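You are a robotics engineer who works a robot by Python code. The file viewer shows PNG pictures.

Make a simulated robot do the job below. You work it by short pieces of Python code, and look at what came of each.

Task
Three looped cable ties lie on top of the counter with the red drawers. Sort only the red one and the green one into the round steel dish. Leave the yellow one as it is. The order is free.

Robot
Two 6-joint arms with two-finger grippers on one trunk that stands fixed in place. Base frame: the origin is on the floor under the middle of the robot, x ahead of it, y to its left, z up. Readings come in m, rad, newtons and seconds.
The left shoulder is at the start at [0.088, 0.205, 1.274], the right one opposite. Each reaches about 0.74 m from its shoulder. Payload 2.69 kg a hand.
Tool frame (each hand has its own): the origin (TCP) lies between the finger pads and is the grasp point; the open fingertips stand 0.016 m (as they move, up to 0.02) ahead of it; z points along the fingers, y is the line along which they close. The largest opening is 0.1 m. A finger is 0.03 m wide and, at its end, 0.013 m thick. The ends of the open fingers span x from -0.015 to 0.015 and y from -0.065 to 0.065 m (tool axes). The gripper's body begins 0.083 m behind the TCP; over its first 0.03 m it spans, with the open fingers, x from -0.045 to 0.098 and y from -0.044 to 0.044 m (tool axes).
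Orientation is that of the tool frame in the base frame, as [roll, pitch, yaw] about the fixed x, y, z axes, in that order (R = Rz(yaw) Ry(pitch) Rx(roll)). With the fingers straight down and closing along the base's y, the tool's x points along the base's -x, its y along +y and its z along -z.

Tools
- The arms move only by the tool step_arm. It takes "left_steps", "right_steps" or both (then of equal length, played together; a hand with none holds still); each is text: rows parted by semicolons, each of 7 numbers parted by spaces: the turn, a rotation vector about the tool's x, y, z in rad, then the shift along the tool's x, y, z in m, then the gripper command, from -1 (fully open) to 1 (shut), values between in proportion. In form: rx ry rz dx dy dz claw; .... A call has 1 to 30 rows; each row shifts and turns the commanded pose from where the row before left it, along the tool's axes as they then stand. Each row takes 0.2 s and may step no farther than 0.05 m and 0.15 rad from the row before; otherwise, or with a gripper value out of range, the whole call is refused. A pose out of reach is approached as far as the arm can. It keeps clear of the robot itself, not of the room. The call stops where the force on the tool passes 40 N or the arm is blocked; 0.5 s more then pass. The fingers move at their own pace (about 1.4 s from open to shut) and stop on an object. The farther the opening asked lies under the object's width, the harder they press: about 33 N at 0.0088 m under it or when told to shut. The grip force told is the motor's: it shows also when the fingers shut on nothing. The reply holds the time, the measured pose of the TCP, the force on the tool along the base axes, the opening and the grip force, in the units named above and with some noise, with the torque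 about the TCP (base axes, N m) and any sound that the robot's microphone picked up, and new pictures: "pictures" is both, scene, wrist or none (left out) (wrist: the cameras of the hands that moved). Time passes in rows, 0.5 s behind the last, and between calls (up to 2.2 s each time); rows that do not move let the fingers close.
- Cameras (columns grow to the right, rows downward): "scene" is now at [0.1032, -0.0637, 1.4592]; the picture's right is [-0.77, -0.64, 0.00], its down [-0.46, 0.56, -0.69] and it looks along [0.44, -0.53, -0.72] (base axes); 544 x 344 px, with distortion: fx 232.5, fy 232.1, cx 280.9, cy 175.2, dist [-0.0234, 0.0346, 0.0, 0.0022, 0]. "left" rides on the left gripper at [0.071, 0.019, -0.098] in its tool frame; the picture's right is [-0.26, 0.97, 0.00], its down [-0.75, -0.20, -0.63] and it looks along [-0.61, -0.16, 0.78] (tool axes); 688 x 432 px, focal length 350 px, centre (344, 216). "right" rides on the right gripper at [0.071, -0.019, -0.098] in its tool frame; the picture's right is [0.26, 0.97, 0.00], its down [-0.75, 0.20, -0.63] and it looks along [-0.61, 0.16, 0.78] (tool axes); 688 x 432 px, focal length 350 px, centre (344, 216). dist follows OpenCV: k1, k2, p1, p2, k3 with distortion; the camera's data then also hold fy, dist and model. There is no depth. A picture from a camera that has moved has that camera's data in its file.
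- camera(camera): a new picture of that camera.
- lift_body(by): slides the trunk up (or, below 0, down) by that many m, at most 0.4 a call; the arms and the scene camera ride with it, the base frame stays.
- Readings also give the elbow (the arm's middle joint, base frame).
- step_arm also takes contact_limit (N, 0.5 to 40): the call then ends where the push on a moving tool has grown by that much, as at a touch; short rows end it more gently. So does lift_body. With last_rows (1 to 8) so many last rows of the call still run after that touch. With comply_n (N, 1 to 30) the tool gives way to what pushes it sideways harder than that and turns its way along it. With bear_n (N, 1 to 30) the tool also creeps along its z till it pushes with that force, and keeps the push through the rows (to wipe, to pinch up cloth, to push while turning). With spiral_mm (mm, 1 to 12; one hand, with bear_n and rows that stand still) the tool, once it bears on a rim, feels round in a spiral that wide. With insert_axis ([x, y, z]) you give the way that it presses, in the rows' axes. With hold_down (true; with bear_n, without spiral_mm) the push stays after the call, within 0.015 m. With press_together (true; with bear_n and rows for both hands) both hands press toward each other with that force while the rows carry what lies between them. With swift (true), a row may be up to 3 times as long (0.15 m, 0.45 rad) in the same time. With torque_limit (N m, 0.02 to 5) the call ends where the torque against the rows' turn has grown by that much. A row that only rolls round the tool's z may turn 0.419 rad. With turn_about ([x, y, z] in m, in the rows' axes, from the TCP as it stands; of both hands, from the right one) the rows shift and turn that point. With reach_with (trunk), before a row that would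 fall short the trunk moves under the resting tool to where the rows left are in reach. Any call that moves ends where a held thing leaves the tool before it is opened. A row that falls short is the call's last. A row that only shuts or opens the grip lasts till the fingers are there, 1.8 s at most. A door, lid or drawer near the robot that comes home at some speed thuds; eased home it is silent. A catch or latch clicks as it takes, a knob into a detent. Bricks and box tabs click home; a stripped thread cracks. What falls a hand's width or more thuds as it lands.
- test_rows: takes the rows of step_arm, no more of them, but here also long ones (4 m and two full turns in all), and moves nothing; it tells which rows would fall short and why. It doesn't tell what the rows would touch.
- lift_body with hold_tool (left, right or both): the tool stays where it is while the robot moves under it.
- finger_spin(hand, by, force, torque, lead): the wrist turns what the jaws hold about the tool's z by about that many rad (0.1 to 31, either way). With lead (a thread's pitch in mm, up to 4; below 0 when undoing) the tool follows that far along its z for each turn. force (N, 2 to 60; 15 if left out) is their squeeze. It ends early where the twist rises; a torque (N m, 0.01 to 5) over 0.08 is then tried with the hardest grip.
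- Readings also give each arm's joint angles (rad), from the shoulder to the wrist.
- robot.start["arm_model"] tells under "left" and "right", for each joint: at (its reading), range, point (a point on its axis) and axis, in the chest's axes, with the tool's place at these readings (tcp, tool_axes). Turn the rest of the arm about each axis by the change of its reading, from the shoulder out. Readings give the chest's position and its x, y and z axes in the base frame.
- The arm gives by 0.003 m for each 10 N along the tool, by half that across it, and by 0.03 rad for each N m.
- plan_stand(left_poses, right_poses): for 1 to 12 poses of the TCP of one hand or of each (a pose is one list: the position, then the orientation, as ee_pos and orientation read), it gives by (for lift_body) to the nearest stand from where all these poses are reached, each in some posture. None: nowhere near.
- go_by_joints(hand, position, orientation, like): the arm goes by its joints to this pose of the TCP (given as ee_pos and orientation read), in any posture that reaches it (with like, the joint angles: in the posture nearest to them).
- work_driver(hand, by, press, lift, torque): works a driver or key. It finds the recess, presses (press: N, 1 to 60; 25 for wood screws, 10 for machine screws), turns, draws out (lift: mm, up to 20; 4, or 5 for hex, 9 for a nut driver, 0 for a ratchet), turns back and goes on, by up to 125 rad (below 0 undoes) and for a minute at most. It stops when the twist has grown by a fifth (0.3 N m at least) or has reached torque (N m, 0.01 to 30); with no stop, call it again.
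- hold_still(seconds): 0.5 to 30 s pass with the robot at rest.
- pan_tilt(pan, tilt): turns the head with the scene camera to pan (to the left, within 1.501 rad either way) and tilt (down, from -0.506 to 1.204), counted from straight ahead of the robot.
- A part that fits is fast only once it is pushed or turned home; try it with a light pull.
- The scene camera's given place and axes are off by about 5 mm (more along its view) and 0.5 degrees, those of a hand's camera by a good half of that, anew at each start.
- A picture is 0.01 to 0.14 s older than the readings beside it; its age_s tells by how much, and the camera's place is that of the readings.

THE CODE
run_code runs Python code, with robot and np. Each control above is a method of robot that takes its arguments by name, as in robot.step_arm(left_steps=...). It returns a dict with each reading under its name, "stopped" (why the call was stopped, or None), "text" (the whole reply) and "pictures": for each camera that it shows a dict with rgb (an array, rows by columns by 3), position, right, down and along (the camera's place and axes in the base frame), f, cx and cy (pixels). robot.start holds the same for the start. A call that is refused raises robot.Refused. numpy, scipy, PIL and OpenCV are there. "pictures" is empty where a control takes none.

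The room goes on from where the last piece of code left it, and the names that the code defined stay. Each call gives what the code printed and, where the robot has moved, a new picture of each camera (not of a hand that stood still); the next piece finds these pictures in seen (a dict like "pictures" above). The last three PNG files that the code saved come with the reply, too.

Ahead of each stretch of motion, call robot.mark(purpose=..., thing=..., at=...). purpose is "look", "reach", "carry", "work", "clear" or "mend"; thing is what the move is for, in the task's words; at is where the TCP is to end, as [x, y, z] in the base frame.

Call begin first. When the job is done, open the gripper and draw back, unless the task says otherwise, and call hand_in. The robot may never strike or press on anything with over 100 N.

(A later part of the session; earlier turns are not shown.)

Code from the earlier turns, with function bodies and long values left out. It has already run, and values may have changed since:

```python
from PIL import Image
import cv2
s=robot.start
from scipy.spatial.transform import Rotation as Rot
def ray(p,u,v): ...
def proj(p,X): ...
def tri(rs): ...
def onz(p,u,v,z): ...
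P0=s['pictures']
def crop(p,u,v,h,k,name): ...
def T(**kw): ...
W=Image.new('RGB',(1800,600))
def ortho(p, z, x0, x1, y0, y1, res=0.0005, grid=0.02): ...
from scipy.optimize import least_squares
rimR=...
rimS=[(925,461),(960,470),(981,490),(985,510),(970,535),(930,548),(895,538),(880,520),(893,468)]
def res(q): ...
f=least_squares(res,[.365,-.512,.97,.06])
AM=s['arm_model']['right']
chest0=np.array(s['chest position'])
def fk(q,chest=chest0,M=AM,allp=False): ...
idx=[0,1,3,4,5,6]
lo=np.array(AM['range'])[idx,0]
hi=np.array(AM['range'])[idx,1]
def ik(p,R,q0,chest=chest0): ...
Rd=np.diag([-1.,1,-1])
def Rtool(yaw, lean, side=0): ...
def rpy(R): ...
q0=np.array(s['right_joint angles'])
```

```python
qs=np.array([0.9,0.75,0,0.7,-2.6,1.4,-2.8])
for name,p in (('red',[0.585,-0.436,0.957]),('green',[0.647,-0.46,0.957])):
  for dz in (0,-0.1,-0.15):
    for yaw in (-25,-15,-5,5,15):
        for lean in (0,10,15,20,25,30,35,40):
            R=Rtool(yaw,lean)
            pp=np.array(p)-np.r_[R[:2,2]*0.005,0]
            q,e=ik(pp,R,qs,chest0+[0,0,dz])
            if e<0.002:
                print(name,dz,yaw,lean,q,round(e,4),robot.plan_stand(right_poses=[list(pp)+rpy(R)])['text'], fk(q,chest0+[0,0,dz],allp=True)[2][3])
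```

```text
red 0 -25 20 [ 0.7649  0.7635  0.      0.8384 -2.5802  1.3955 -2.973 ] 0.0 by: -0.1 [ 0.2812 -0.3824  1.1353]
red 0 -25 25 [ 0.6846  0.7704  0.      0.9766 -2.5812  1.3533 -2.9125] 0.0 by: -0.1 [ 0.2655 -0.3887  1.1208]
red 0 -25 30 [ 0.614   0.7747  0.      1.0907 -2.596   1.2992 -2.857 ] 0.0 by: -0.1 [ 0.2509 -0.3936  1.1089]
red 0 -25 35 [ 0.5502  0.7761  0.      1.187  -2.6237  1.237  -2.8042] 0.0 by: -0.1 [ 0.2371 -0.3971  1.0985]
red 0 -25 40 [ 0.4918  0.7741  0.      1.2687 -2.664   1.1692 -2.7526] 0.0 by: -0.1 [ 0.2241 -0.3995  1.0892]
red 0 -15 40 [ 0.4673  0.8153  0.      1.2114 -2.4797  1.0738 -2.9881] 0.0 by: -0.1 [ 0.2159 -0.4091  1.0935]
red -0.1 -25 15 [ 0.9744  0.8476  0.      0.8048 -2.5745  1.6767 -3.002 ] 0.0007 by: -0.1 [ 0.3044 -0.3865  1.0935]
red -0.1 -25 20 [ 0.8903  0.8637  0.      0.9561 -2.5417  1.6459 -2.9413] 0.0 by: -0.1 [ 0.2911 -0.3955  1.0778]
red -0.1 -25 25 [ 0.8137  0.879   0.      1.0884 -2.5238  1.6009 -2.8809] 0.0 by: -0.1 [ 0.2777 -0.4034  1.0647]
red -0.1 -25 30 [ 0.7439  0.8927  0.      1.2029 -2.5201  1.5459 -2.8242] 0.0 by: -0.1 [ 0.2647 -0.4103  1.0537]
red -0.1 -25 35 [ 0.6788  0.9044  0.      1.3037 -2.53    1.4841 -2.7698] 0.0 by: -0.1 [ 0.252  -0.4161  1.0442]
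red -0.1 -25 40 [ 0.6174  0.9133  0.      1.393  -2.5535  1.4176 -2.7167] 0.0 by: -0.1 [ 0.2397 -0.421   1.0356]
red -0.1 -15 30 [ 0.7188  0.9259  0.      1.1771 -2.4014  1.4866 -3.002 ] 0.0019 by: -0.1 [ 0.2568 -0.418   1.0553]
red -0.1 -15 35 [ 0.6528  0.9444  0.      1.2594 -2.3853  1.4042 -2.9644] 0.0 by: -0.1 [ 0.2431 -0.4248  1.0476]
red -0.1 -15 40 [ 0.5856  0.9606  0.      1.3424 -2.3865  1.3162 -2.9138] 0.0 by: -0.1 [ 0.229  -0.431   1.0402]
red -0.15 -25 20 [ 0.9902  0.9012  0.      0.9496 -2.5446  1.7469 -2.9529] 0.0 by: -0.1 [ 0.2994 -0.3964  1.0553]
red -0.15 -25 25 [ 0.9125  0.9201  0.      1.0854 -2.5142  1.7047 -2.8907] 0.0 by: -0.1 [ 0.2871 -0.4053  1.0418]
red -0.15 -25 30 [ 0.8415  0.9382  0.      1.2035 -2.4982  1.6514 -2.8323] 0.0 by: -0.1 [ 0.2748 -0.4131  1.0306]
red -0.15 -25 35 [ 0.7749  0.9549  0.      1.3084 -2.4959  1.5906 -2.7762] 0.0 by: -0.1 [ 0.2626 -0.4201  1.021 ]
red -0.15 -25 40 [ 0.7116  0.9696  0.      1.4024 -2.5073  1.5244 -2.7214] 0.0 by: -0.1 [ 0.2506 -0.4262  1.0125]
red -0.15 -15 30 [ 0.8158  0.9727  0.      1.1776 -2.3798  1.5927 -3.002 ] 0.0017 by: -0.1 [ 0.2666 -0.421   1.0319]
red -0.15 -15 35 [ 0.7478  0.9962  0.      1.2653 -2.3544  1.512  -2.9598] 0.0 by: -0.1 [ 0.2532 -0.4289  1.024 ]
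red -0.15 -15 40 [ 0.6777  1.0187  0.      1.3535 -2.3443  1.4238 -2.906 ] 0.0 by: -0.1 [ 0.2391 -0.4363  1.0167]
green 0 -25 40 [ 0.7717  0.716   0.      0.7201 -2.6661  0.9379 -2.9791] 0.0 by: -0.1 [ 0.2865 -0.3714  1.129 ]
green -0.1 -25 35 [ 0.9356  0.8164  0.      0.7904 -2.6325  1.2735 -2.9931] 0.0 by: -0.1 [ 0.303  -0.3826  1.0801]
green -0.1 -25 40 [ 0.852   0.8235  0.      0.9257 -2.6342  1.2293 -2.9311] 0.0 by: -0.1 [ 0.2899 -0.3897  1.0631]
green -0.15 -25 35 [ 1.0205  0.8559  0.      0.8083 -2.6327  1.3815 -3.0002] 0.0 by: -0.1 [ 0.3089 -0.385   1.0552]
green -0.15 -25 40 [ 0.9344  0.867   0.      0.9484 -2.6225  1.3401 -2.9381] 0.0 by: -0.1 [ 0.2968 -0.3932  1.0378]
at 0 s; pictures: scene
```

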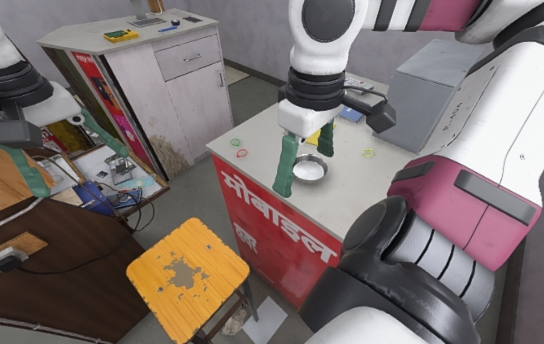

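```python
for name,p in (('red',[0.585,-0.436,0.957]),('green',[0.647,-0.46,0.957])):
  for dz in (0,-0.05,-0.1,-0.15):
    for yaw in (-30,-35,-45,-60,-75,-90):
        n=0
        for lean in (0,5,10,15,20,25,30,35,40):
            R=Rtool(yaw,lean)
            pp=np.array(p)-np.r_[R[:2,2]*0.005,0]
            q,e=ik(pp,R,qs,chest0+[0,0,dz])
            if e<0.0005:
                print(name,dz,yaw,lean,q.round(2),robot.plan_stand(right_poses=[list(pp)+rpy(R)])['text'] if dz==-0.1 else '')
                n+=1
                if n>=3:break
```

```text
red 0 -30 15 [ 0.87  0.75  0.    0.66 -2.63  1.43 -2.95] 
red 0 -30 20 [ 0.77  0.75  0.    0.84 -2.62  1.41 -2.88] 
red 0 -30 25 [ 0.7   0.76  0.    0.98 -2.63  1.38 -2.81] 
red 0 -35 10 [ 1.02  0.73  0.    0.37 -2.68  1.39 -2.95] 
red 0 -35 15 [ 0.88  0.74  0.    0.66 -2.66  1.44 -2.85] 
red 0 -35 20 [ 0.78  0.74  0.    0.84 -2.66  1.43 -2.78] 
red 0 -45 10 [ 1.05  0.72  0.    0.34 -2.72  1.38 -2.77] 
red 0 -45 15 [ 0.9   0.72  0.    0.64 -2.72  1.45 -2.67] 
red 0 -45 20 [ 0.81  0.72  0.    0.83 -2.74  1.46 -2.6 ] 
red 0 -60 15 [ 0.96  0.7   0.    0.55 -2.81  1.46 -2.42] 
red 0 -60 20 [ 0.88  0.68  0.    0.75 -2.86  1.49 -2.35] 
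red -0.05 -30 10 [ 1.02  0.78  0.    0.54 -2.64  1.56 -3.  ] 
red -0.05 -30 15 [ 0.91  0.8   0.    0.76 -2.61  1.57 -2.92] 
red -0.05 -30 20 [ 0.82  0.81  0.    0.93 -2.6   1.55 -2.85] 
red -0.05 -35 10 [ 1.03  0.78  0.    0.54 -2.66  1.56 -2.91] 
red -0.05 -35 15 [ 0.92  0.79  0.    0.76 -2.64  1.58 -2.83] 
red -0.05 -35 20 [ 0.83  0.79  0.    0.93 -2.64  1.56 -2.76] 
red -0.05 -45 10 [ 1.05  0.77  0.    0.51 -2.71  1.57 -2.74] 
red -0.05 -45 15 [ 0.94  0.77  0.    0.75 -2.7   1.6  -2.66] 
red -0.05 -45 20 [ 0.86  0.77  0.    0.91 -2.72  1.6  -2.59] 
red -0.05 -60 10 [ 1.1   0.75  0.    0.44 -2.77  1.56 -2.49] 
red -0.05 -60 15 [ 0.99  0.74  0.    0.68 -2.79  1.61 -2.41] 
red -0.05 -60 20 [ 0.92  0.73  0.    0.84 -2.84  1.64 -2.35] 
red -0.05 -75 10 [ 1.22  0.73  0.    0.21 -2.86  1.47 -2.26] 
red -0.1 -30 10 [ 1.09  0.82  0.    0.59 -2.65  1.68 -3.  ] by: None
red -0.1 -30 15 [ 0.98  0.84  0.    0.8  -2.61  1.69 -2.92] by: -0.1
red -0.1 -30 20 [ 0.9   0.85  0.    0.96 -2.58  1.66 -2.85] by: -0.1
red -0.1 -35 10 [ 1.1   0.82  0.    0.59 -2.67  1.68 -2.91] by: None
red -0.1 -35 15 [ 0.99  0.83  0.    0.8  -2.64  1.7  -2.83] by: -0.1
red -0.1 -35 20 [ 0.91  0.84  0.    0.96 -2.62  1.68 -2.77] by: -0.1
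red -0.1 -45 10 [ 1.12  0.81  0.    0.57 -2.71  1.69 -2.73] by: None
red -0.1 -45 15 [ 1.01  0.81  0.    0.79 -2.7   1.71 -2.66] by: -0.1
red -0.1 -45 20 [ 0.94  0.81  0.    0.95 -2.71  1.71 -2.6 ] by: -0.1
red -0.1 -60 10 [ 1.16  0.79  0.    0.51 -2.78  1.69 -2.49] by: None
red -0.1 -60 15 [ 1.06  0.78  0.    0.72 -2.79  1.73 -2.42] by: None
red -0.1 -60 20 [ 0.99  0.77  0.    0.89 -2.83  1.75 -2.37] by: -0.1
red -0.1 -75 10 [ 1.24  0.77  0.    0.36 -2.86  1.65 -2.25] by: None
red -0.15 -30 15 [ 1.09  0.87  0.    0.79 -2.62  1.78 -2.93] 
red -0.15 -30 20 [ 1.    0.89  0.    0.96 -2.58  1.76 -2.87] 
red -0.15 -30 25 [ 0.92  0.9   0.    1.09 -2.57  1.73 -2.81] 
red -0.15 -35 10 [ 1.2   0.85  0.    0.57 -2.7   1.77 -2.93] 
red -0.15 -35 15 [ 1.09  0.86  0.    0.79 -2.65  1.79 -2.85] 
red -0.15 -35 20 [ 1.01  0.88  0.    0.96 -2.63  1.78 -2.78] 
red -0.15 -45 10 [ 1.22  0.84  0.    0.55 -2.74  1.78 -2.76] 
red -0.15 -45 15 [ 1.11  0.84  0.    0.78 -2.71  1.81 -2.68] 
red -0.15 -45 20 [ 1.04  0.85  0.    0.94 -2.71  1.81 -2.62] 
red -0.15 -60 10 [ 1.27  0.82  0.    0.48 -2.81  1.77 -2.51] 
red -0.15 -60 15 [ 1.16  0.81  0.    0.71 -2.81  1.83 -2.45] 
red -0.15 -60 20 [ 1.09  0.81  0.    0.88 -2.84  1.85 -2.4 ] 
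green 0 -30 35 [ 0.88  0.7   0.    0.57 -2.73  1.   -2.92] 
green 0 -30 40 [ 0.79  0.7   0.    0.74 -2.76  0.97 -2.85] 
green 0 -35 30 [ 1.07  0.68  0.    0.22 -2.78  0.93 -2.93] 
green 0 -35 35 [ 0.9   0.68  0.    0.57 -2.81  1.02 -2.81] 
green 0 -35 40 [ 0.81  0.68  0.    0.74 -2.86  1.01 -2.73] 
green -0.05 -30 30 [ 1.    0.75  0.    0.53 -2.71  1.17 -2.97] 
green -0.05 -30 35 [ 0.89  0.75  0.    0.73 -2.72  1.17 -2.89] 
green -0.05 -30 40 [ 0.81  0.75  0.    0.87 -2.74  1.13 -2.83] 
green -0.05 -35 30 [ 1.02  0.73  0.    0.52 -2.78  1.18 -2.87] 
green -0.05 -35 35 [ 0.91  0.73  0.    0.73 -2.79  1.19 -2.79] 
green -0.05 -35 40 [ 0.83  0.73  0.    0.87 -2.83  1.17 -2.72] 
green -0.1 -30 30 [ 1.05  0.79  0.    0.62 -2.71  1.31 -2.96] by: None
green -0.1 -30 35 [ 0.95  0.8   0.    0.8  -2.71  1.3  -2.89] by: -0.1
green -0.1 -30 40 [ 0.87  0.8   0.    0.94 -2.72  1.27 -2.83] by: -0.1
green -0.1 -35 25 [ 1.26  0.77  0.    0.23 -2.81  1.22 -2.97] by: None
green -0.1 -35 30 [ 1.07  0.78  0.    0.61 -2.77  1.33 -2.86] by: None
green -0.1 -35 35 [ 0.97  0.78  0.    0.8  -2.78  1.33 -2.79] by: -0.1
green -0.15 -30 30 [ 1.14  0.83  0.    0.63 -2.72  1.41 -2.97] 
green -0.15 -30 35 [ 1.03  0.84  0.    0.82 -2.7   1.41 -2.9 ] 
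green -0.15 -30 40 [ 0.95  0.84  0.    0.96 -2.7   1.37 -2.84] 
green -0.15 -35 25 [ 1.35  0.8   0.    0.24 -2.84  1.32 -2.98] 
green -0.15 -35 30 [ 1.15  0.81  0.    0.62 -2.78  1.43 -2.88] 
green -0.15 -35 35 [ 1.05  0.82  0.    0.82 -2.78  1.43 -2.81]
at 0 s; pictures: scene
```

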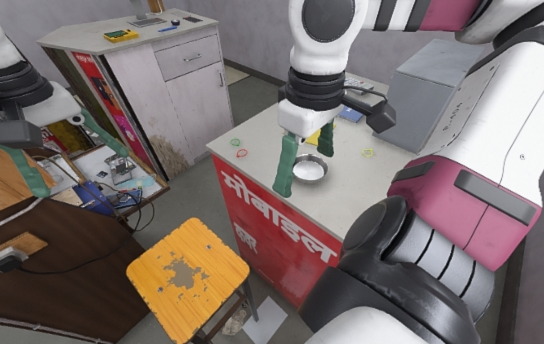

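```python
from scipy.spatial.transform import Slerp
def pose(r): return np.array(r['right_ee_pos']),Rot.from_euler('xyz',r['right_orientation']).as_matrix()
def claw(w): return float(np.clip(1-2*w/0.1,-1,1))
def mkrows(p,R,poses):
    rows=[]
    for p1,R1,w in poses:
        d=R.T@(p1-p);r=Rot.from_matrix(R.T@R1).as_rotvec()
        rows.append(' '.join(f'{v:.5f}' for v in [*r,*d,claw(w)]));p,R=p1,R1
    return '; '.join(rows)
def bez(ctrl,R0,R1,w0,w1,n,rspan=(0,1),wspan=(0,1)):
    from math import comb
    ctrl=np.array(ctrl,float);m=len(ctrl)-1
    u=np.linspace(0,1,400)
    B=sum(comb(m,i)*(u**i*(1-u)**(m-i))[:,None]*ctrl[i] for i in range(m+1))
    L=np.r_[0,np.cumsum(np.linalg.norm(np.diff(B,axis=0),axis=1))];L/=L[-1]
    sl=Slerp([0,1],Rot.from_matrix([R0,R1]));out=[]
    for k in range(1,n+1):
        t=k/n;a=0.25*t+0.75*(0.5-0.5*np.cos(np.pi*t))
        p=np.array([np.interp(a,L,B[:,j]) for j in range(3)])
        b=np.clip((a-rspan[0])/(rspan[1]-rspan[0]),0,1);c=np.clip((a-wspan[0])/(wspan[1]-wspan[0]),0,1)
        out.append((p,sl(b).as_matrix(),w0+(w1-w0)*c))
    return out
def simq(poses,q,chest=chest0):
    for p,R,w in poses:
        q,e=ik(p,R,q,chest);print(p,q.round(2),round(e,4),'elbow',fk(q,chest,allp=True)[2][3].round(3))
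    return q
p0,R0=pose(s)
Rr=Rtool(-52,16)
red=np.array([0.585,-0.436,0.963])
pre=red-Rr[:,2]*0.055
path=bez([p0,(p0+pre)/2+[0.05,-0.01,0.02],pre],R0,Rr,0.1,0.06,14)
q=simq(path,q0)
print(robot.test_rows(right_steps=mkrows(p0,R0,path+[(red,Rr,0.06)]))['text'])
for yaw,lean in ((-32,30),(-32,33),(-32,35),(-32,38)):
    print(yaw,lean,robot.test_rows(right_steps=mkrows(p0,R0,path+[(np.array([0.647,-0.46,0.965]),Rtool(yaw,lean),0.06)]))['text'])
```

```text
[ 0.2566 -0.2944  1.2056] [ 0.32  2.11  0.    2.18 -0.95  1.52 -2.51] 0.0 elbow [ 0.081 -0.457  1.405]
[ 0.2731 -0.3004  1.1995] [ 0.21  2.18  0.    2.14 -0.95  1.42 -2.55] 0.0 elbow [ 0.082 -0.446  1.421]
[ 0.2955 -0.3086  1.1907] [ 0.08  2.28  0.    2.08 -0.93  1.29 -2.6 ] 0.0 elbow [ 0.09 -0.43  1.44]
[ 0.323  -0.3187  1.1793] [-0.08  2.38  0.    2.   -0.88  1.15 -2.64] 0.0 elbow [ 0.107 -0.411  1.457]
[ 0.3543 -0.3304  1.1653] [-0.25  2.48  0.    1.91 -0.8   1.01 -2.68] 0.0 elbow [ 0.133 -0.391  1.468]
[ 0.3879 -0.3433  1.1489] [-0.41  2.57  0.    1.81 -0.7   0.88 -2.72] 0.0022 elbow [ 0.162 -0.376  1.469]
[ 0.4223 -0.3569  1.1306] [-0.53  2.57  0.    1.72 -0.63  0.78 -2.74] 0.0162 elbow [ 0.178 -0.379  1.457]
[ 0.4557 -0.3705  1.1107] [-0.65  2.57  0.    1.65 -0.54  0.66 -2.78] 0.0319 elbow [ 0.192 -0.383  1.445]
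[ 0.4869 -0.3835  1.0901] [-0.76  2.57  0.    1.6  -0.41  0.55 -2.84] 0.0484 elbow [ 0.203 -0.388  1.431]
[ 0.5145 -0.3955  1.0699] [-0.85  2.57  0.    1.58 -0.25  0.43 -2.93] 0.0649 elbow [ 0.212 -0.391  1.419]
[ 0.5375 -0.4059  1.0513] [-0.91  2.57  0.    1.58 -0.12  0.33 -3.  ] 0.0806 elbow [ 0.218 -0.394  1.41 ]
[ 0.5555 -0.4143  1.0354] [-0.95  2.57  0.    1.58 -0.07  0.26 -3.  ] 0.0949 elbow [ 0.22  -0.396  1.406]
[ 0.5682 -0.4204  1.0233] [-0.97  2.57  0.    1.59 -0.03  0.22 -3.  ] 0.1063 elbow [ 0.222 -0.396  1.403]
[ 0.5757 -0.4241  1.0159] [-0.98  2.57  0.    1.59 -0.    0.2  -3.  ] 0.1135 elbow [ 0.223 -0.397  1.401]
right hand would fall short: row 7, 8, 9, 10, 11, 12, 13, 14, 15 (row 7: joint 2 at its end (1 is at the shoulder); short by 0.042 m and 0.105 rad; another posture of the arm reaches the last pose; with reach_with the robot looks for a place from which the rows are in reach)
-32 30 right hand would fall short: row 7, 8, 9, 10, 11, 12, 13, 14, 15 (row 7: joint 2 at its end (1 is at the shoulder); short by 0.042 m and 0.105 rad; another posture of the arm reaches the last pose; with reach_with the robot looks for a place from which the rows are in reach)
-32 33 right hand would fall short: row 7, 8, 9, 10, 11, 12, 13, 14, 15 (row 7: joint 2 at its end (1 is at the shoulder); short by 0.042 m and 0.105 rad; another posture of the arm reaches the last pose; with reach_with the robot looks for a place from which the rows are in reach)
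-32 35 right hand would fall short: row 7, 8, 9, 10, 11, 12, 13, 14, 15 (row 7: joint 2 at its end (1 is at the shoulder); short by 0.042 m and 0.105 rad; another posture of the arm reaches the last pose; with reach_with the robot looks for a place from which the rows are in reach)
-32 38 right hand would fall short: row 7, 8, 9, 10, 11, 12, 13, 14, 15 (row 7: joint 2 at its end (1 is at the shoulder); short by 0.042 m and 0.105 rad; another posture of the arm reaches the last pose; with reach_with the robot looks for a place from which the rows are in reach)
at 0 s; pictures: scene
```

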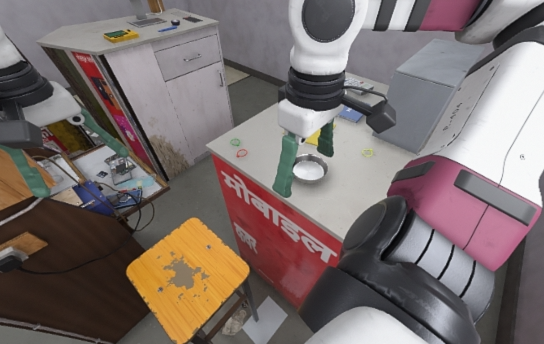

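```python
rng=np.random.default_rng(0)
def allik(p,R,chest=chest0,n=40):
    S=[]
    for i in range(n):
        g=np.zeros(7);g[idx]=rng.uniform(lo,hi);q,e=ik(p,R,g,chest)
        if e<1e-4 and not any(np.abs(q-x).max()<.02 for x in S):S.append(q)
    return S
def cond(q):
    J=[];a,b=fk(q)
    for i in idx:
        d=q.copy();d[i]+=1e-5;a2,b2=fk(d);J.append(np.r_[a2-a,0.3*Rot.from_matrix(b2@b.T).as_rotvec()]/1e-5)
    J=np.array(J);return round(np.linalg.svd(J)[1][-1]*np.sign(np.linalg.det(J)),4)
for dz in (0,-0.1,-0.25):
  for nm,p,R in (('pre',pre,Rr),('red',red,Rr),('green',np.array([0.647,-0.46,0.965]),Rtool(-32,34)),('dish',np.array([0.366,-0.512,0.968]),Rtool(-45,5))):
    for q in allik(p,R,chest0+[0,0,dz]): print(dz,nm,q.round(2),cond(q),fk(q,chest0+[0,0,dz],allp=True)[2][3].round(3))
qp,e=ik(pre,Rr,qs)
print(cond(q0))
for t in np.linspace(0,1,11):
    q=q0+(qp-q0)*t;a,b,P=fk(q,allp=True);print(a,b[:,2],P[3],cond(q))
```

```text
0 pre [ 0.89  0.52  0.    1.08  0.25 -1.81  0.85] -0.0726 [ 0.32  -0.316  1.128]
0 pre [ 0.91  0.76  0.    0.89 -2.73  1.7  -2.48] 0.0732 [ 0.305 -0.373  1.165]
0 red [ 0.9   0.49  0.    0.84  0.22 -1.58  0.81] -0.0536 [ 0.323 -0.308  1.126]
0 red [ 0.92  0.72  0.    0.65 -2.77  1.48 -2.54] 0.0513 [ 0.311 -0.361  1.161]
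0 green [ 0.9   0.48  0.    0.69  0.14 -1.11  0.49] -0.0453 [ 0.324 -0.305  1.127]
0 green [ 0.93  0.7   0.    0.52 -2.76  1.01 -2.9 ] 0.0395 [ 0.314 -0.357  1.161]
0 dish [ 0.04  1.19  0.    1.83  1.14 -1.66  1.03] -0.07 [ 0.106 -0.478  1.146]
0 dish [ 0.11  1.29  0.    1.35 -1.92  1.54 -2.54] 0.0827 [ 0.116 -0.487  1.174]
-0.1 pre [ 1.09  0.84  0.    0.9  -2.74  1.9  -2.52] 0.0725 [ 0.319 -0.376  1.119]
-0.1 red [ 1.01  0.57  0.    0.98  0.26 -1.85  0.81] -0.062 [ 0.336 -0.319  1.065]
-0.1 red [ 1.03  0.8   0.    0.79 -2.75  1.73 -2.54] 0.0631 [ 0.317 -0.372  1.101]
-0.1 green [ 0.98  0.56  0.    0.92  0.2  -1.42  0.47] -0.0633 [ 0.332 -0.32   1.056]
-0.1 green [ 1.    0.79  0.    0.74 -2.74  1.32 -2.87] 0.0611 [ 0.314 -0.373  1.091]
-0.1 dish [ 0.18  1.51  0.    1.39 -1.71  1.66 -2.5 ] 0.0557 [ 0.118 -0.497  1.141]
-0.1 dish [-0.69  2.45  0.    1.77  2.33 -0.7   0.77] 0.023 [ 0.179 -0.411  1.325]
-0.1 dish [ 0.06  1.57  0.    1.89  1.51 -1.59  1.13] -0.0384 [ 0.104 -0.499  1.153]
-0.1 dish [-0.78  2.25  0.    1.39 -0.73  0.89 -2.77] -0.0499 [ 0.151 -0.449  1.29 ]
-0.25 red [ 1.42  0.64  0.    0.71  0.2  -1.99  0.69] -0.0376 [ 0.361 -0.304  1.032]
-0.25 green [ 1.34  0.65  0.    0.76  0.19 -1.63  0.37] -0.0447 [ 0.358 -0.312  1.011]
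-0.25 green [ 1.36  0.87  0.    0.6  -2.82  1.53 -2.98] 0.0446 [ 0.331 -0.363  1.039]
-0.25 dish [-0.31  2.23  0.    1.18 -0.88  1.45 -2.75] -0.0488 [ 0.122 -0.442  1.166]
-0.25 dish [-0.21  2.38  0.    1.6   2.32 -1.28  0.76] 0.0321 [ 0.122 -0.413  1.201]
-0.0306
[ 0.2452 -0.2905  1.2112] [ 0.0008 -0.0017 -1.    ] [ 0.0809 -0.462   1.3968] -0.0306
[ 0.3013 -0.3149  1.2173] [ 0.1831  0.0151 -0.983 ] [ 0.0944 -0.4767  1.3665] -0.0143
[ 0.3533 -0.3426  1.2231] [ 0.3311  0.0168 -0.9434] [ 0.1116 -0.4863  1.336 ] 0.0048
[ 0.4003 -0.3724  1.2248] [ 0.4391  0.0019 -0.8985] [ 0.1319 -0.4905  1.3061] 0.0257
[ 0.442  -0.4022  1.2188] [ 0.5052 -0.0268 -0.8626] [ 0.1548 -0.4893  1.2776] 0.047
[ 0.4786 -0.4288  1.2033] [ 0.5306 -0.0629 -0.8453] [ 0.1796 -0.4825  1.2511] 0.067
[ 0.51   -0.4489  1.1776] [ 0.518  -0.0999 -0.8495] [ 0.2056 -0.4703  1.2272] 0.0833
[ 0.5361 -0.4596  1.1431] [ 0.4709 -0.1327 -0.8722] [ 0.232  -0.4529  1.2063] 0.0925
[ 0.5562 -0.459   1.1022] [ 0.3932 -0.1603 -0.9054] [ 0.2579 -0.4304  1.1889] 0.0925
[ 0.5696 -0.4468  1.0586] [ 0.2904 -0.1861 -0.9387] [ 0.2824 -0.4035  1.1751] 0.0853
[ 0.5757 -0.4241  1.0159] [ 0.1697 -0.2172 -0.9613] [ 0.3047 -0.3725  1.165 ] 0.0732
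at 0 s; pictures: none, as the robot has not moved
```

```python
robot.mark(purpose='reach',thing='red cable tie',at=[float(v) for v in red])
r=robot.go_by_joints(hand='right',position=[float(v) for v in pre],orientation=[float(v) for v in rpy(Rr)],like=[float(v) for v in qp])
print(r['text'])
```

```text
t: 2.7
left_ee_pos: [0.5228, -0.0625, 1.2001]
left_orientation: [-3.14, -0.001, -3.141]
left_wrist_force: [-0.3, 0.3, 0.5]
left_ft_torque: [-0.02, -0.02, -0.01]
left_grip_width: 0.1001
left_grasp_force: 0.1
left_joint angles: [1.927, -0.026, 0.0, 0.072, -2.726, 1.857, -2.684]
left_elbow: [0.3311, 0.0793, 1.3637]
right_ee_pos: [0.5761, -0.4243, 1.0155]
right_orientation: [-3.14, 0.278, 2.237]
right_wrist_force: [-0.7, 0.0, -0.5]
right_ft_torque: [0.01, 0.0, 0.0]
right_grip_width: 0.0998
right_grasp_force: 0.1
right_joint angles: [0.909, 0.761, 0.0, 0.89, -2.731, 1.698, -2.482]
right_elbow: [0.3045, -0.3744, 1.1628]
trunk travel left (down, up): [-0.808, 0.132]
chest position: [0.0008, -0.0006, 1.2496]
chest axes: [[1.0, 0.0002, -0.0002], [-0.0002, 1.0, 0.0002], [0.0002, -0.0002, 1.0]]
head pan, tilt: [-0.874, 0.808]
at 3 s; pictures: scene, right
```

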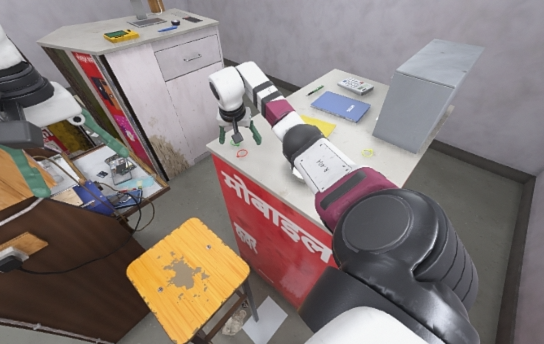

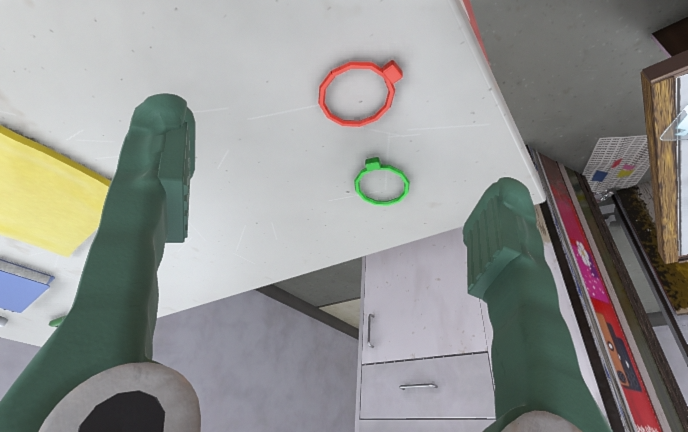

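```python
P1=dict(seen)
W=Image.new('RGB',(1800,900))
W.paste(crop(P1['right'],360,92,50,9,None),(0,0));W.paste(crop(P1['right'],382,182,30,15,None),(900,0));W.save('c.png')
def mask(p,col):
    a=p['rgb'].astype(int)
    if col=='red': return (a[...,0]-a[...,1]>55)&(a[...,0]-a[...,2]>55)
    return (a[...,1]-a[...,0]>45)&(a[...,1]-a[...,2]>45)
def ringfit(p,col,z,c0):
    v,u=np.nonzero(mask(p,col))
    uv0=proj(p,np.r_[c0[:2],z])[0];k=np.hypot(u-uv0[0],v-uv0[1])<110
    X=np.array([onz(p,a,b,z)[:2] for a,b in zip(u[k],v[k])]);X=X[np.linalg.norm(X-c0[:2],axis=1)<0.035]
    def rs(q):
        c,s_=np.cos(q[4]),np.sin(q[4]);D=X-q[:2];a=D@[c,s_];b=D@[-s_,c]
        return (np.hypot(a/q[2],b/q[3])-1)*0.017
    f=least_squares(rs,[*X.mean(0),.0175,.0155,1.57 if col=='red' else -0.3],loss='cauchy',f_scale=0.0015,x_scale=[.01,.01,.01,.01,1])
    h=X[f.fun>0.003]
    return f.x,(h.mean(0) if len(h) else None)
for col,c0 in (('red',np.array([.585,-.436])),('green',np.array([.647,-.46]))):
    rs=[]
    for p in (P0['right'],P0['left'],P1['right']):
        q,h=ringfit(p,col,0.945,c0);print(col,q,h);uv=proj(p,np.r_[q[:2],0.945])[0];rs.append(ray(p,*uv))
    print(tri(rs),tri([rs[0],rs[2]]),tri(rs[1:]))
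Image.fromarray(ortho(P1['right'],0.945,0.54,0.70,-0.51,-0.37,0.0002,0.01)).save('o1.png')
print({k:v for k,v in P1['right'].items() if k!='rgb'})
```

```text
red [ 0.5863 -0.4376  0.0182  0.0152  1.6618] [ 0.5866 -0.4156]
red [ 0.5804 -0.4281  0.0179  0.0149  1.669 ] [ 0.5787 -0.4063]
red [ 0.5808 -0.4286  0.0184  0.0152  1.6456] [ 0.5795 -0.4061]
(array([ 0.5828, -0.4329,  0.9433]), [0.005495201548402801, 0.002463291059552736, 0.00332260375228389]) (array([ 0.582 , -0.4328,  0.9461]), [0.004343797331078132, 0.004343797331078239]) (array([ 0.5807, -0.4286,  0.9447]), [0.00023871487312778443, 0.00023871487312787692])
green [ 0.6484 -0.4629  0.0184  0.0151 -0.2734] [ 0.627  -0.4554]
green [ 0.6403 -0.4522  0.0178  0.0149 -0.3334] [ 0.6198 -0.4456]
green [ 0.6422 -0.4535  0.0184  0.0152 -0.34  ] [ 0.6207 -0.4461]
(array([ 0.6446, -0.4583,  0.9431]), [0.005587806747760435, 0.003379287360846589, 0.0031174016867064366]) (array([ 0.655 , -0.4632,  0.936 ]), [0.003925572062772959, 0.00392557206277265]) (array([ 0.6406, -0.4524,  0.9456]), [0.0007515472700137292, 0.0007515472700136243])
{'position': array([ 0.5027, -0.363 ,  1.0883]), 'right': array([ 0.6049,  0.7929, -0.0734]), 'down': array([ 0.4995, -0.306 ,  0.8104]), 'along': array([ 0.6201, -0.5269, -0.5813]), 'f': 350.5, 'cx': 344.0, 'cy': 216.0, 'age_s': 0.055}
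at 3 s; pictures: c.png, o1.png
```

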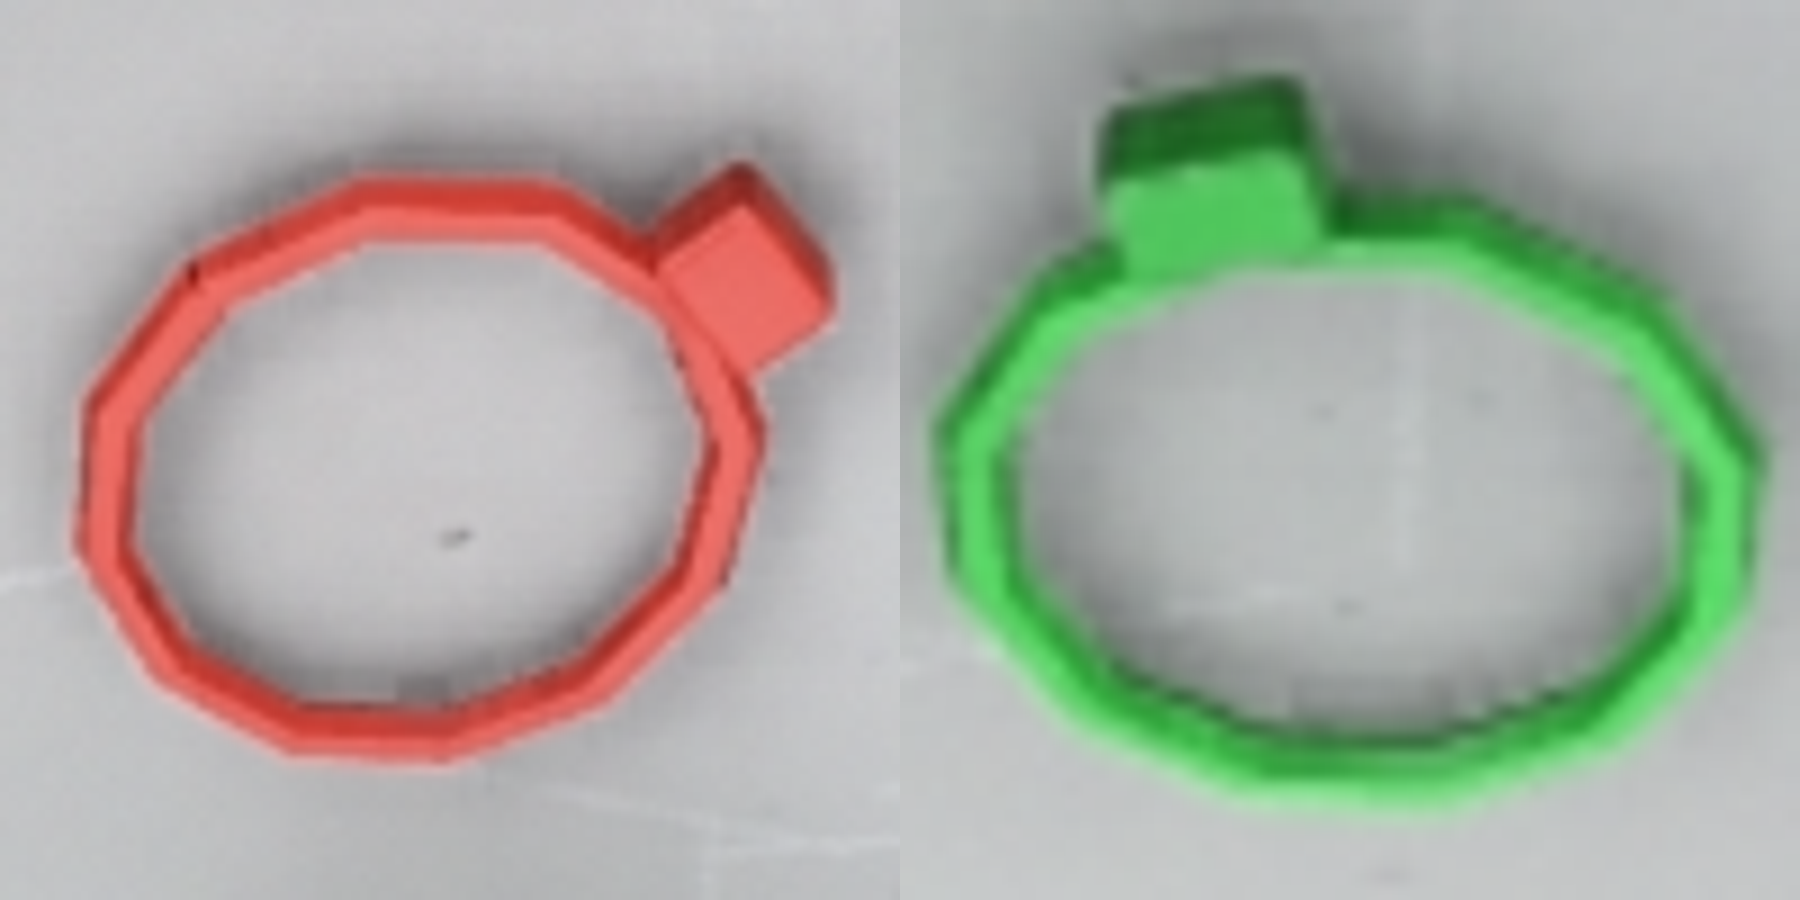

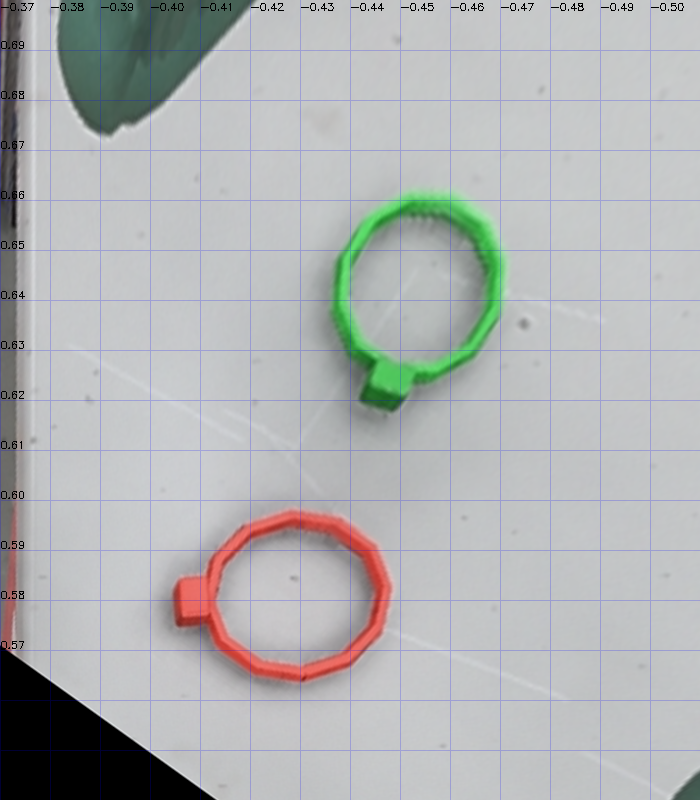

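```python
for k in ('scene','right'):
    im=Image.fromarray(P1[k]['rgb']); im.resize((im.width*3,im.height*3),Image.LANCZOS).save(f'{k}1.png')
a=np.clip(P1['right']['rgb'].astype(float)*1.7,0,255).astype(np.uint8)
W=Image.new('RGB',(1920,960))
W.paste(crop({'rgb':a},160,170,80,6,None),(0,0));W.paste(crop({'rgb':a},505,245,80,6,None),(960,0));W.save('c.png')
```

```text
at 3 s; pictures: scene1.png, c.png
```

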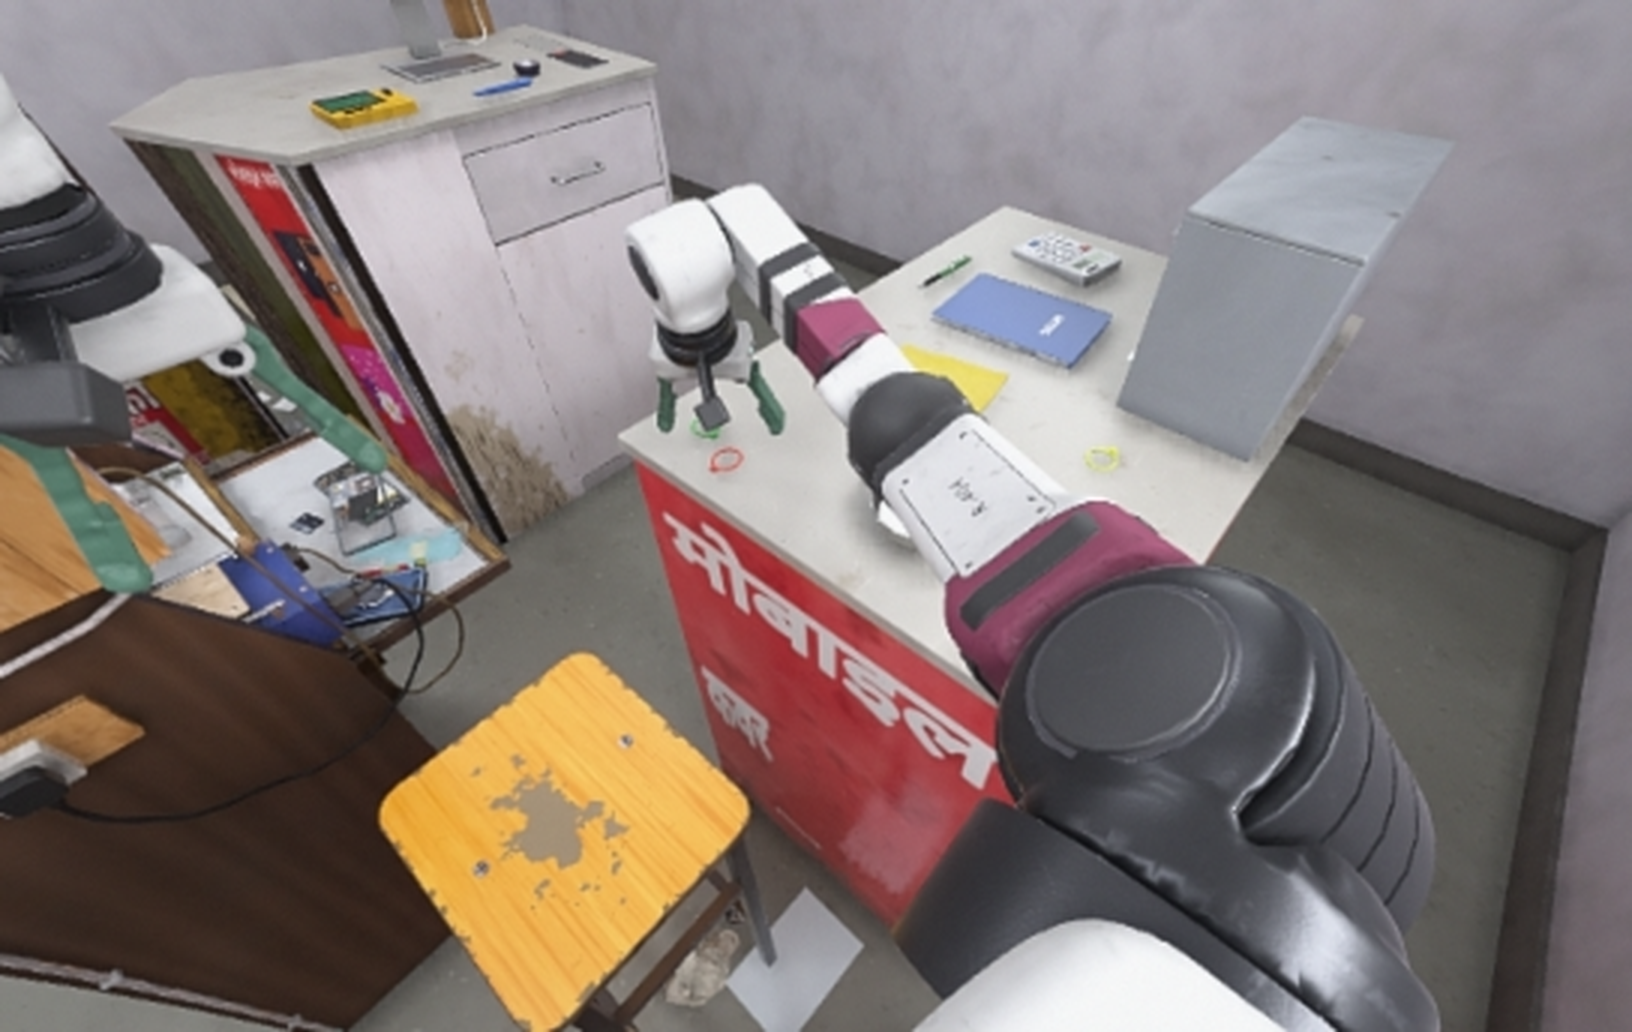

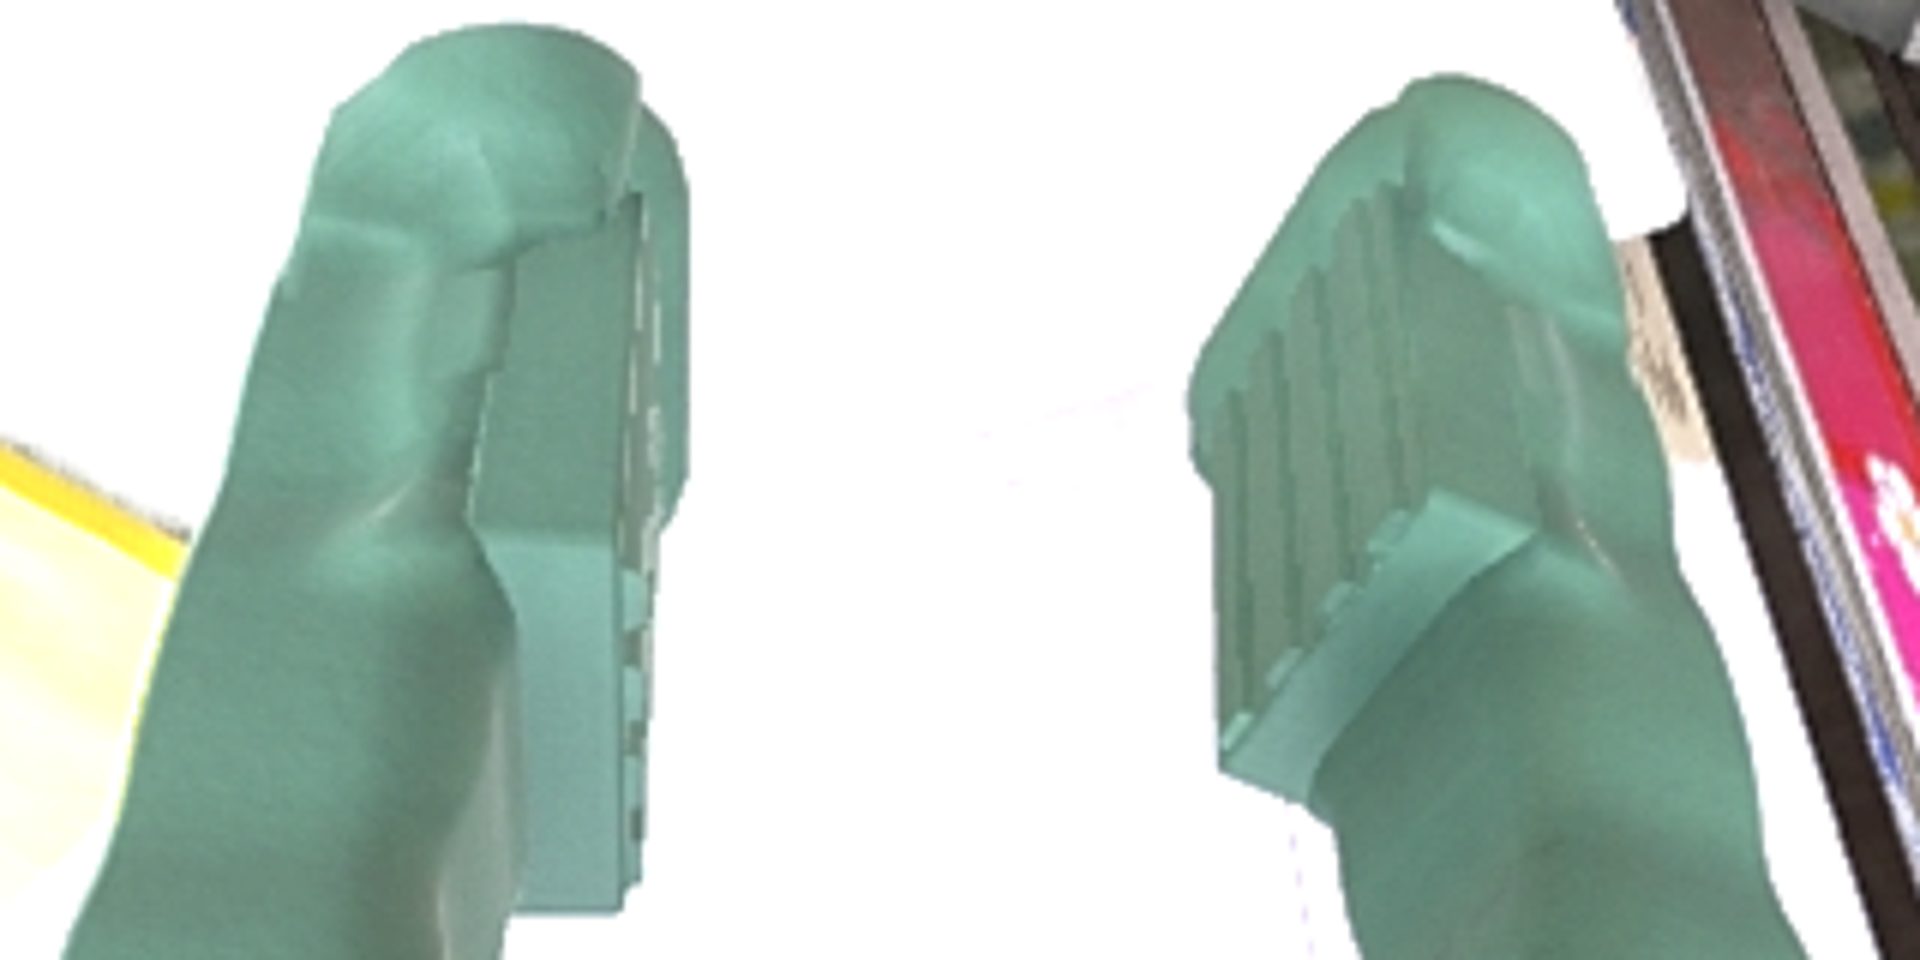

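```python
def adj(p,d):
    B=np.stack([p['right'],p['down'],p['along']],1)
    B2=B@Rot.from_rotvec(d[:3]).as_matrix()
    o=dict(p);o['position']=p['position']+B@d[3:6];o['right'],o['down'],o['along']=B2.T
    return o
def u3(a,b): return np.array([a/3-.5,b/3-.5])
views={'s0':('scene',P0['scene']),'r0':('right',P0['right']),'l0':('left',P0['left']),'r1':('right',P1['right'])}
obs=[]
for col,c0 in (('red',np.array([.585,-.436])),('green',np.array([.647,-.46]))):
    for v in ('r0','l0','r1'):
        p=views[v][1];q,h=ringfit(p,col,0.945,c0);obs.append((col,v,proj(p,np.r_[q[:2],0.945])[0],0.4))
obs+=[('red','s0',u3(726,459),.6),('green','s0',u3(706,426),.6),
 ('dish','s0',u3(926,513),.8),('dish','r0',u3(333,285),.6),
 ('sc1','s0',u3(626,741),.6),('sc1','r0',u3(1055,514),.6),('sc1','l0',u3(816,100),.6),
 ('sc2','s0',u3(481,869),.6),('sc2','r0',u3(1306,572),.6),('sc2','l0',u3(1162,1),.9),
 ('corner','s0',u3(619,436),.8),('corner','r0',u3(667,934),.8)]
names=['red','green','dish','sc1','sc2','corner']
X0=np.array([[.582,-.43,.945],[.643,-.455,.945],[.366,-.512,.944],[.548,-.193,.68],[.548,-.004,.68],[.71,-.38,.944]])
p1,R1=pose(r)
pad=[((1,-1),(80+613/6-.5,90+540/6-.5)),((-1,-1),(80+620/6-.5,90+912/6-.5)),((1,1),(425+477/6-.5,165+493/6-.5)),((-1,1),(425+260/6-.5,165+768/6-.5))]
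cams=['scene','right','left']
def BA(zknown=None):
    vn=list(views)
    def un(x):
        return dict(zip(cams,x[:18].reshape(3,6))),dict(zip(names,x[18:18+3*len(names)].reshape(-1,3))),x[18+3*len(names):21+3*len(names)],dict(zip(vn,x[21+3*len(names):].reshape(-1,6)))
    def rs(x):
        D,X,pd,V=un(x);o=[]
        for n,v,uv,sg in obs:
            c,p=views[v];o+=list((proj(adj(p,D[c]+V[v]),X[n])[0]-uv)/sg)
        for (a,b),uv in pad:
            o+=list((proj(adj(P1['right'],D['right']),p1+R1@(pd*[a,b,1]))[0]-uv)/0.8)
        for c in cams:
            k=1 if c=='scene' else .6
            o+=list(D[c][:3]/(0.0087*k))+list(D[c][3:]/(0.004*k))
        for v in vn: o+=list(V[v][:3]/0.0015)+list(V[v][3:]/0.0003)
        o+=[(X['red'][2]-X['green'][2])/0.0002,(X['red'][2]-X['dish'][2])/0.0015,(X['red'][2]-.0017-X['corner'][2])/0.001,(X['sc1'][2]-X['sc2'][2])/0.001]
        if zknown is not None:o+=[(X['red'][2]-zknown)/0.001]
        return np.array(o)
    f=least_squares(rs,np.r_[np.zeros(18),X0.ravel(),.015,.045,-.015,np.zeros(6*len(vn))],x_scale=0.01)
    sd=np.sqrt(np.diag(np.linalg.inv(f.jac.T@f.jac)))
    D,X,pd,V=un(f.x);print('cost',f.cost,len(f.fun)-len(f.x));print(D,X,pd,sep='\n');print('sd',un(sd)[1]);return D,X,V
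D,X,V=BA()
```

```text
cost 7.218607355952358 27
{'scene': array([-0.0038, -0.002 , -0.0078, -0.0008,  0.0013,  0.0002]), 'right': array([-0.0011,  0.0085,  0.0025, -0.    ,  0.0016,  0.0048]), 'left': array([-0.0026,  0.0021, -0.0035,  0.0007,  0.0017, -0.0011])}
{'red': array([ 0.5844, -0.4296,  0.9458]), 'green': array([ 0.6451, -0.454 ,  0.9458]), 'dish': array([ 0.3653, -0.5027,  0.946 ]), 'sc1': array([ 0.547 , -0.189 ,  0.6794]), 'sc2': array([ 0.5482, -0.0008,  0.6794]), 'corner': array([ 0.7112, -0.3757,  0.9442])}
[ 0.0107  0.0441 -0.0211]
sd {'red': array([0.0017, 0.0014, 0.0031]), 'green': array([0.0023, 0.0017, 0.0031]), 'dish': array([0.0016, 0.002 , 0.0034]), 'sc1': array([0.0029, 0.0016, 0.0068]), 'sc2': array([0.0033, 0.0025, 0.0068]), 'corner': array([0.0034, 0.0019, 0.0033])}
at 3 s; pictures: none, as the robot has not moved
```

```python
out=np.array([np.cos(np.radians(-52)),np.sin(np.radians(-52)),0])
g=np.array([0.5842,-0.4296,0.966])+0.0025*out
robot.mark(purpose='reach',thing='red cable tie',at=[float(v) for v in g])
t=g+[0,0,0.011]
path=bez([pre,t+[0,0,0.015],t],Rr,Rr,0.056,0.056,5)
r=robot.step_arm(right_steps=mkrows(pre,Rr,path))
def show(r): print({k:r[k] for k in r if k.startswith('right') or k in('stopped','t','chest position')}, [l for l in r['text'].split('\n') if 'sound' in l or 'short' in l])
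show(r);print(t)
```

```text
{'stopped': None, 't': 4.2, 'right_ee_pos': [0.5855, -0.432, 0.9774], 'right_orientation': [-3.14, 0.276, 2.237], 'right_wrist_force': [0.1, 1.3, -0.4], 'right_ft_torque': [-0.02, 0.03, -0.03], 'right_grip_width': 0.0556, 'right_grasp_force': 0.1, 'right_joint angles': [0.927, 0.723, 0.0, 0.703, -2.765, 1.534, -2.527], 'right_elbow': [0.3132, -0.3628, 1.1649], "right joints allow a turn about the tool's z of": [5.411, -0.349], 'chest position': [0.0009, -0.0005, 1.2496]} []
[ 0.5857 -0.4316  0.977 ]
at 4 s; pictures: scene, right
```

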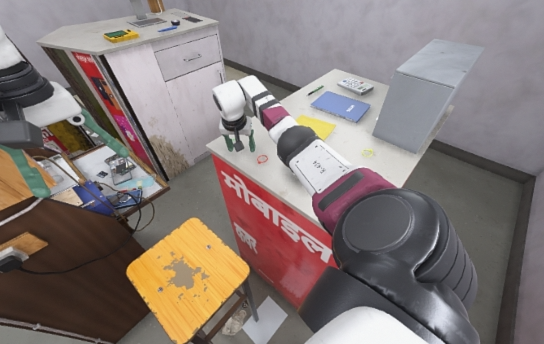

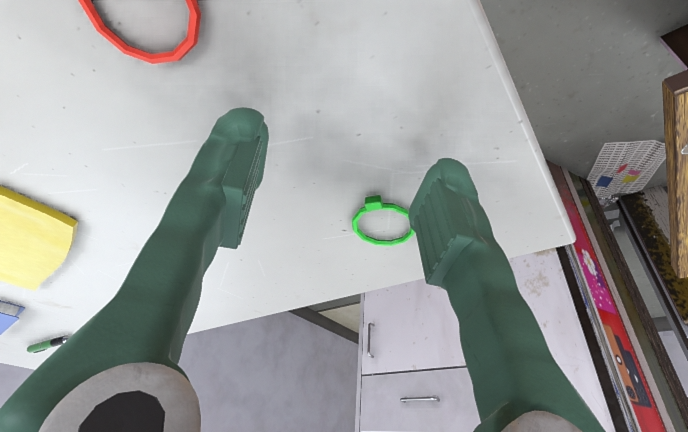

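```python
P2=dict(seen);print(r['text'])
P3={k:robot.camera(camera=k)['pictures'][k] for k in ('scene','right','left')}
Image.fromarray(np.hstack([ortho(adj(P3[k],D[k]),0.9458,0.46,0.68,-0.53,-0.37,0.00027) for k in ('scene','right','left')])).save('o1.png')
Image.fromarray(P3['left']['rgb']).save('l.png')
for P in (P2,P3):
    print(ringfit(adj(P['right'],D['right']),'red',0.9458,np.array([.52,-.45])),ringfit(adj(P['right'],D['right']),'green',0.9458,np.array([.645,-.454])))
```

```text
t: 4.2
left_ee_pos: [0.5228, -0.0623, 1.2002]
left_orientation: [-3.14, -0.001, -3.141]
left_wrist_force: [0.2, -0.6, 0.1]
left_ft_torque: [0.0, 0.01, 0.03]
left_grip_width: 0.1001
left_grasp_force: 0.1
left_joint angles: [1.934, -0.026, 0.0, 0.054, -2.726, 1.85, -2.69]
left_elbow: [0.3331, 0.0833, 1.364]
right_ee_pos: [0.5855, -0.432, 0.9774]
right_orientation: [-3.14, 0.276, 2.237]
right_wrist_force: [0.1, 1.3, -0.4]
right_ft_torque: [-0.02, 0.03, -0.03]
right_grip_width: 0.0556
right_grasp_force: 0.1
right_joint angles: [0.927, 0.723, 0.0, 0.703, -2.765, 1.534, -2.527]
right_elbow: [0.3132, -0.3628, 1.1649]
right joints allow a turn about the tool's z of: [5.411, -0.349]
trunk travel left (down, up): [-0.808, 0.132]
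chest position: [0.0009, -0.0005, 1.2496]
chest axes: [[1.0, 0.0, -0.0003], [0.0, 1.0, 0.0001], [0.0003, -0.0001, 1.0]]
head pan, tilt: [-0.874, 0.808]
(array([-208.6047,  191.9708,  284.1965,    1.5977,    2.3977]), None) (array([ 0.6478, -0.4524,  0.0186,  0.0148, -0.3345]), array([ 0.626 , -0.4449]))
(array([-204.2181,  187.7873,  278.1357,    1.5796,    2.3981]), None) (array([ 0.6478, -0.4524,  0.0185,  0.0148, -0.3289]), array([ 0.6261, -0.4448]))
at 4 s; pictures: o1.png, l.png
```

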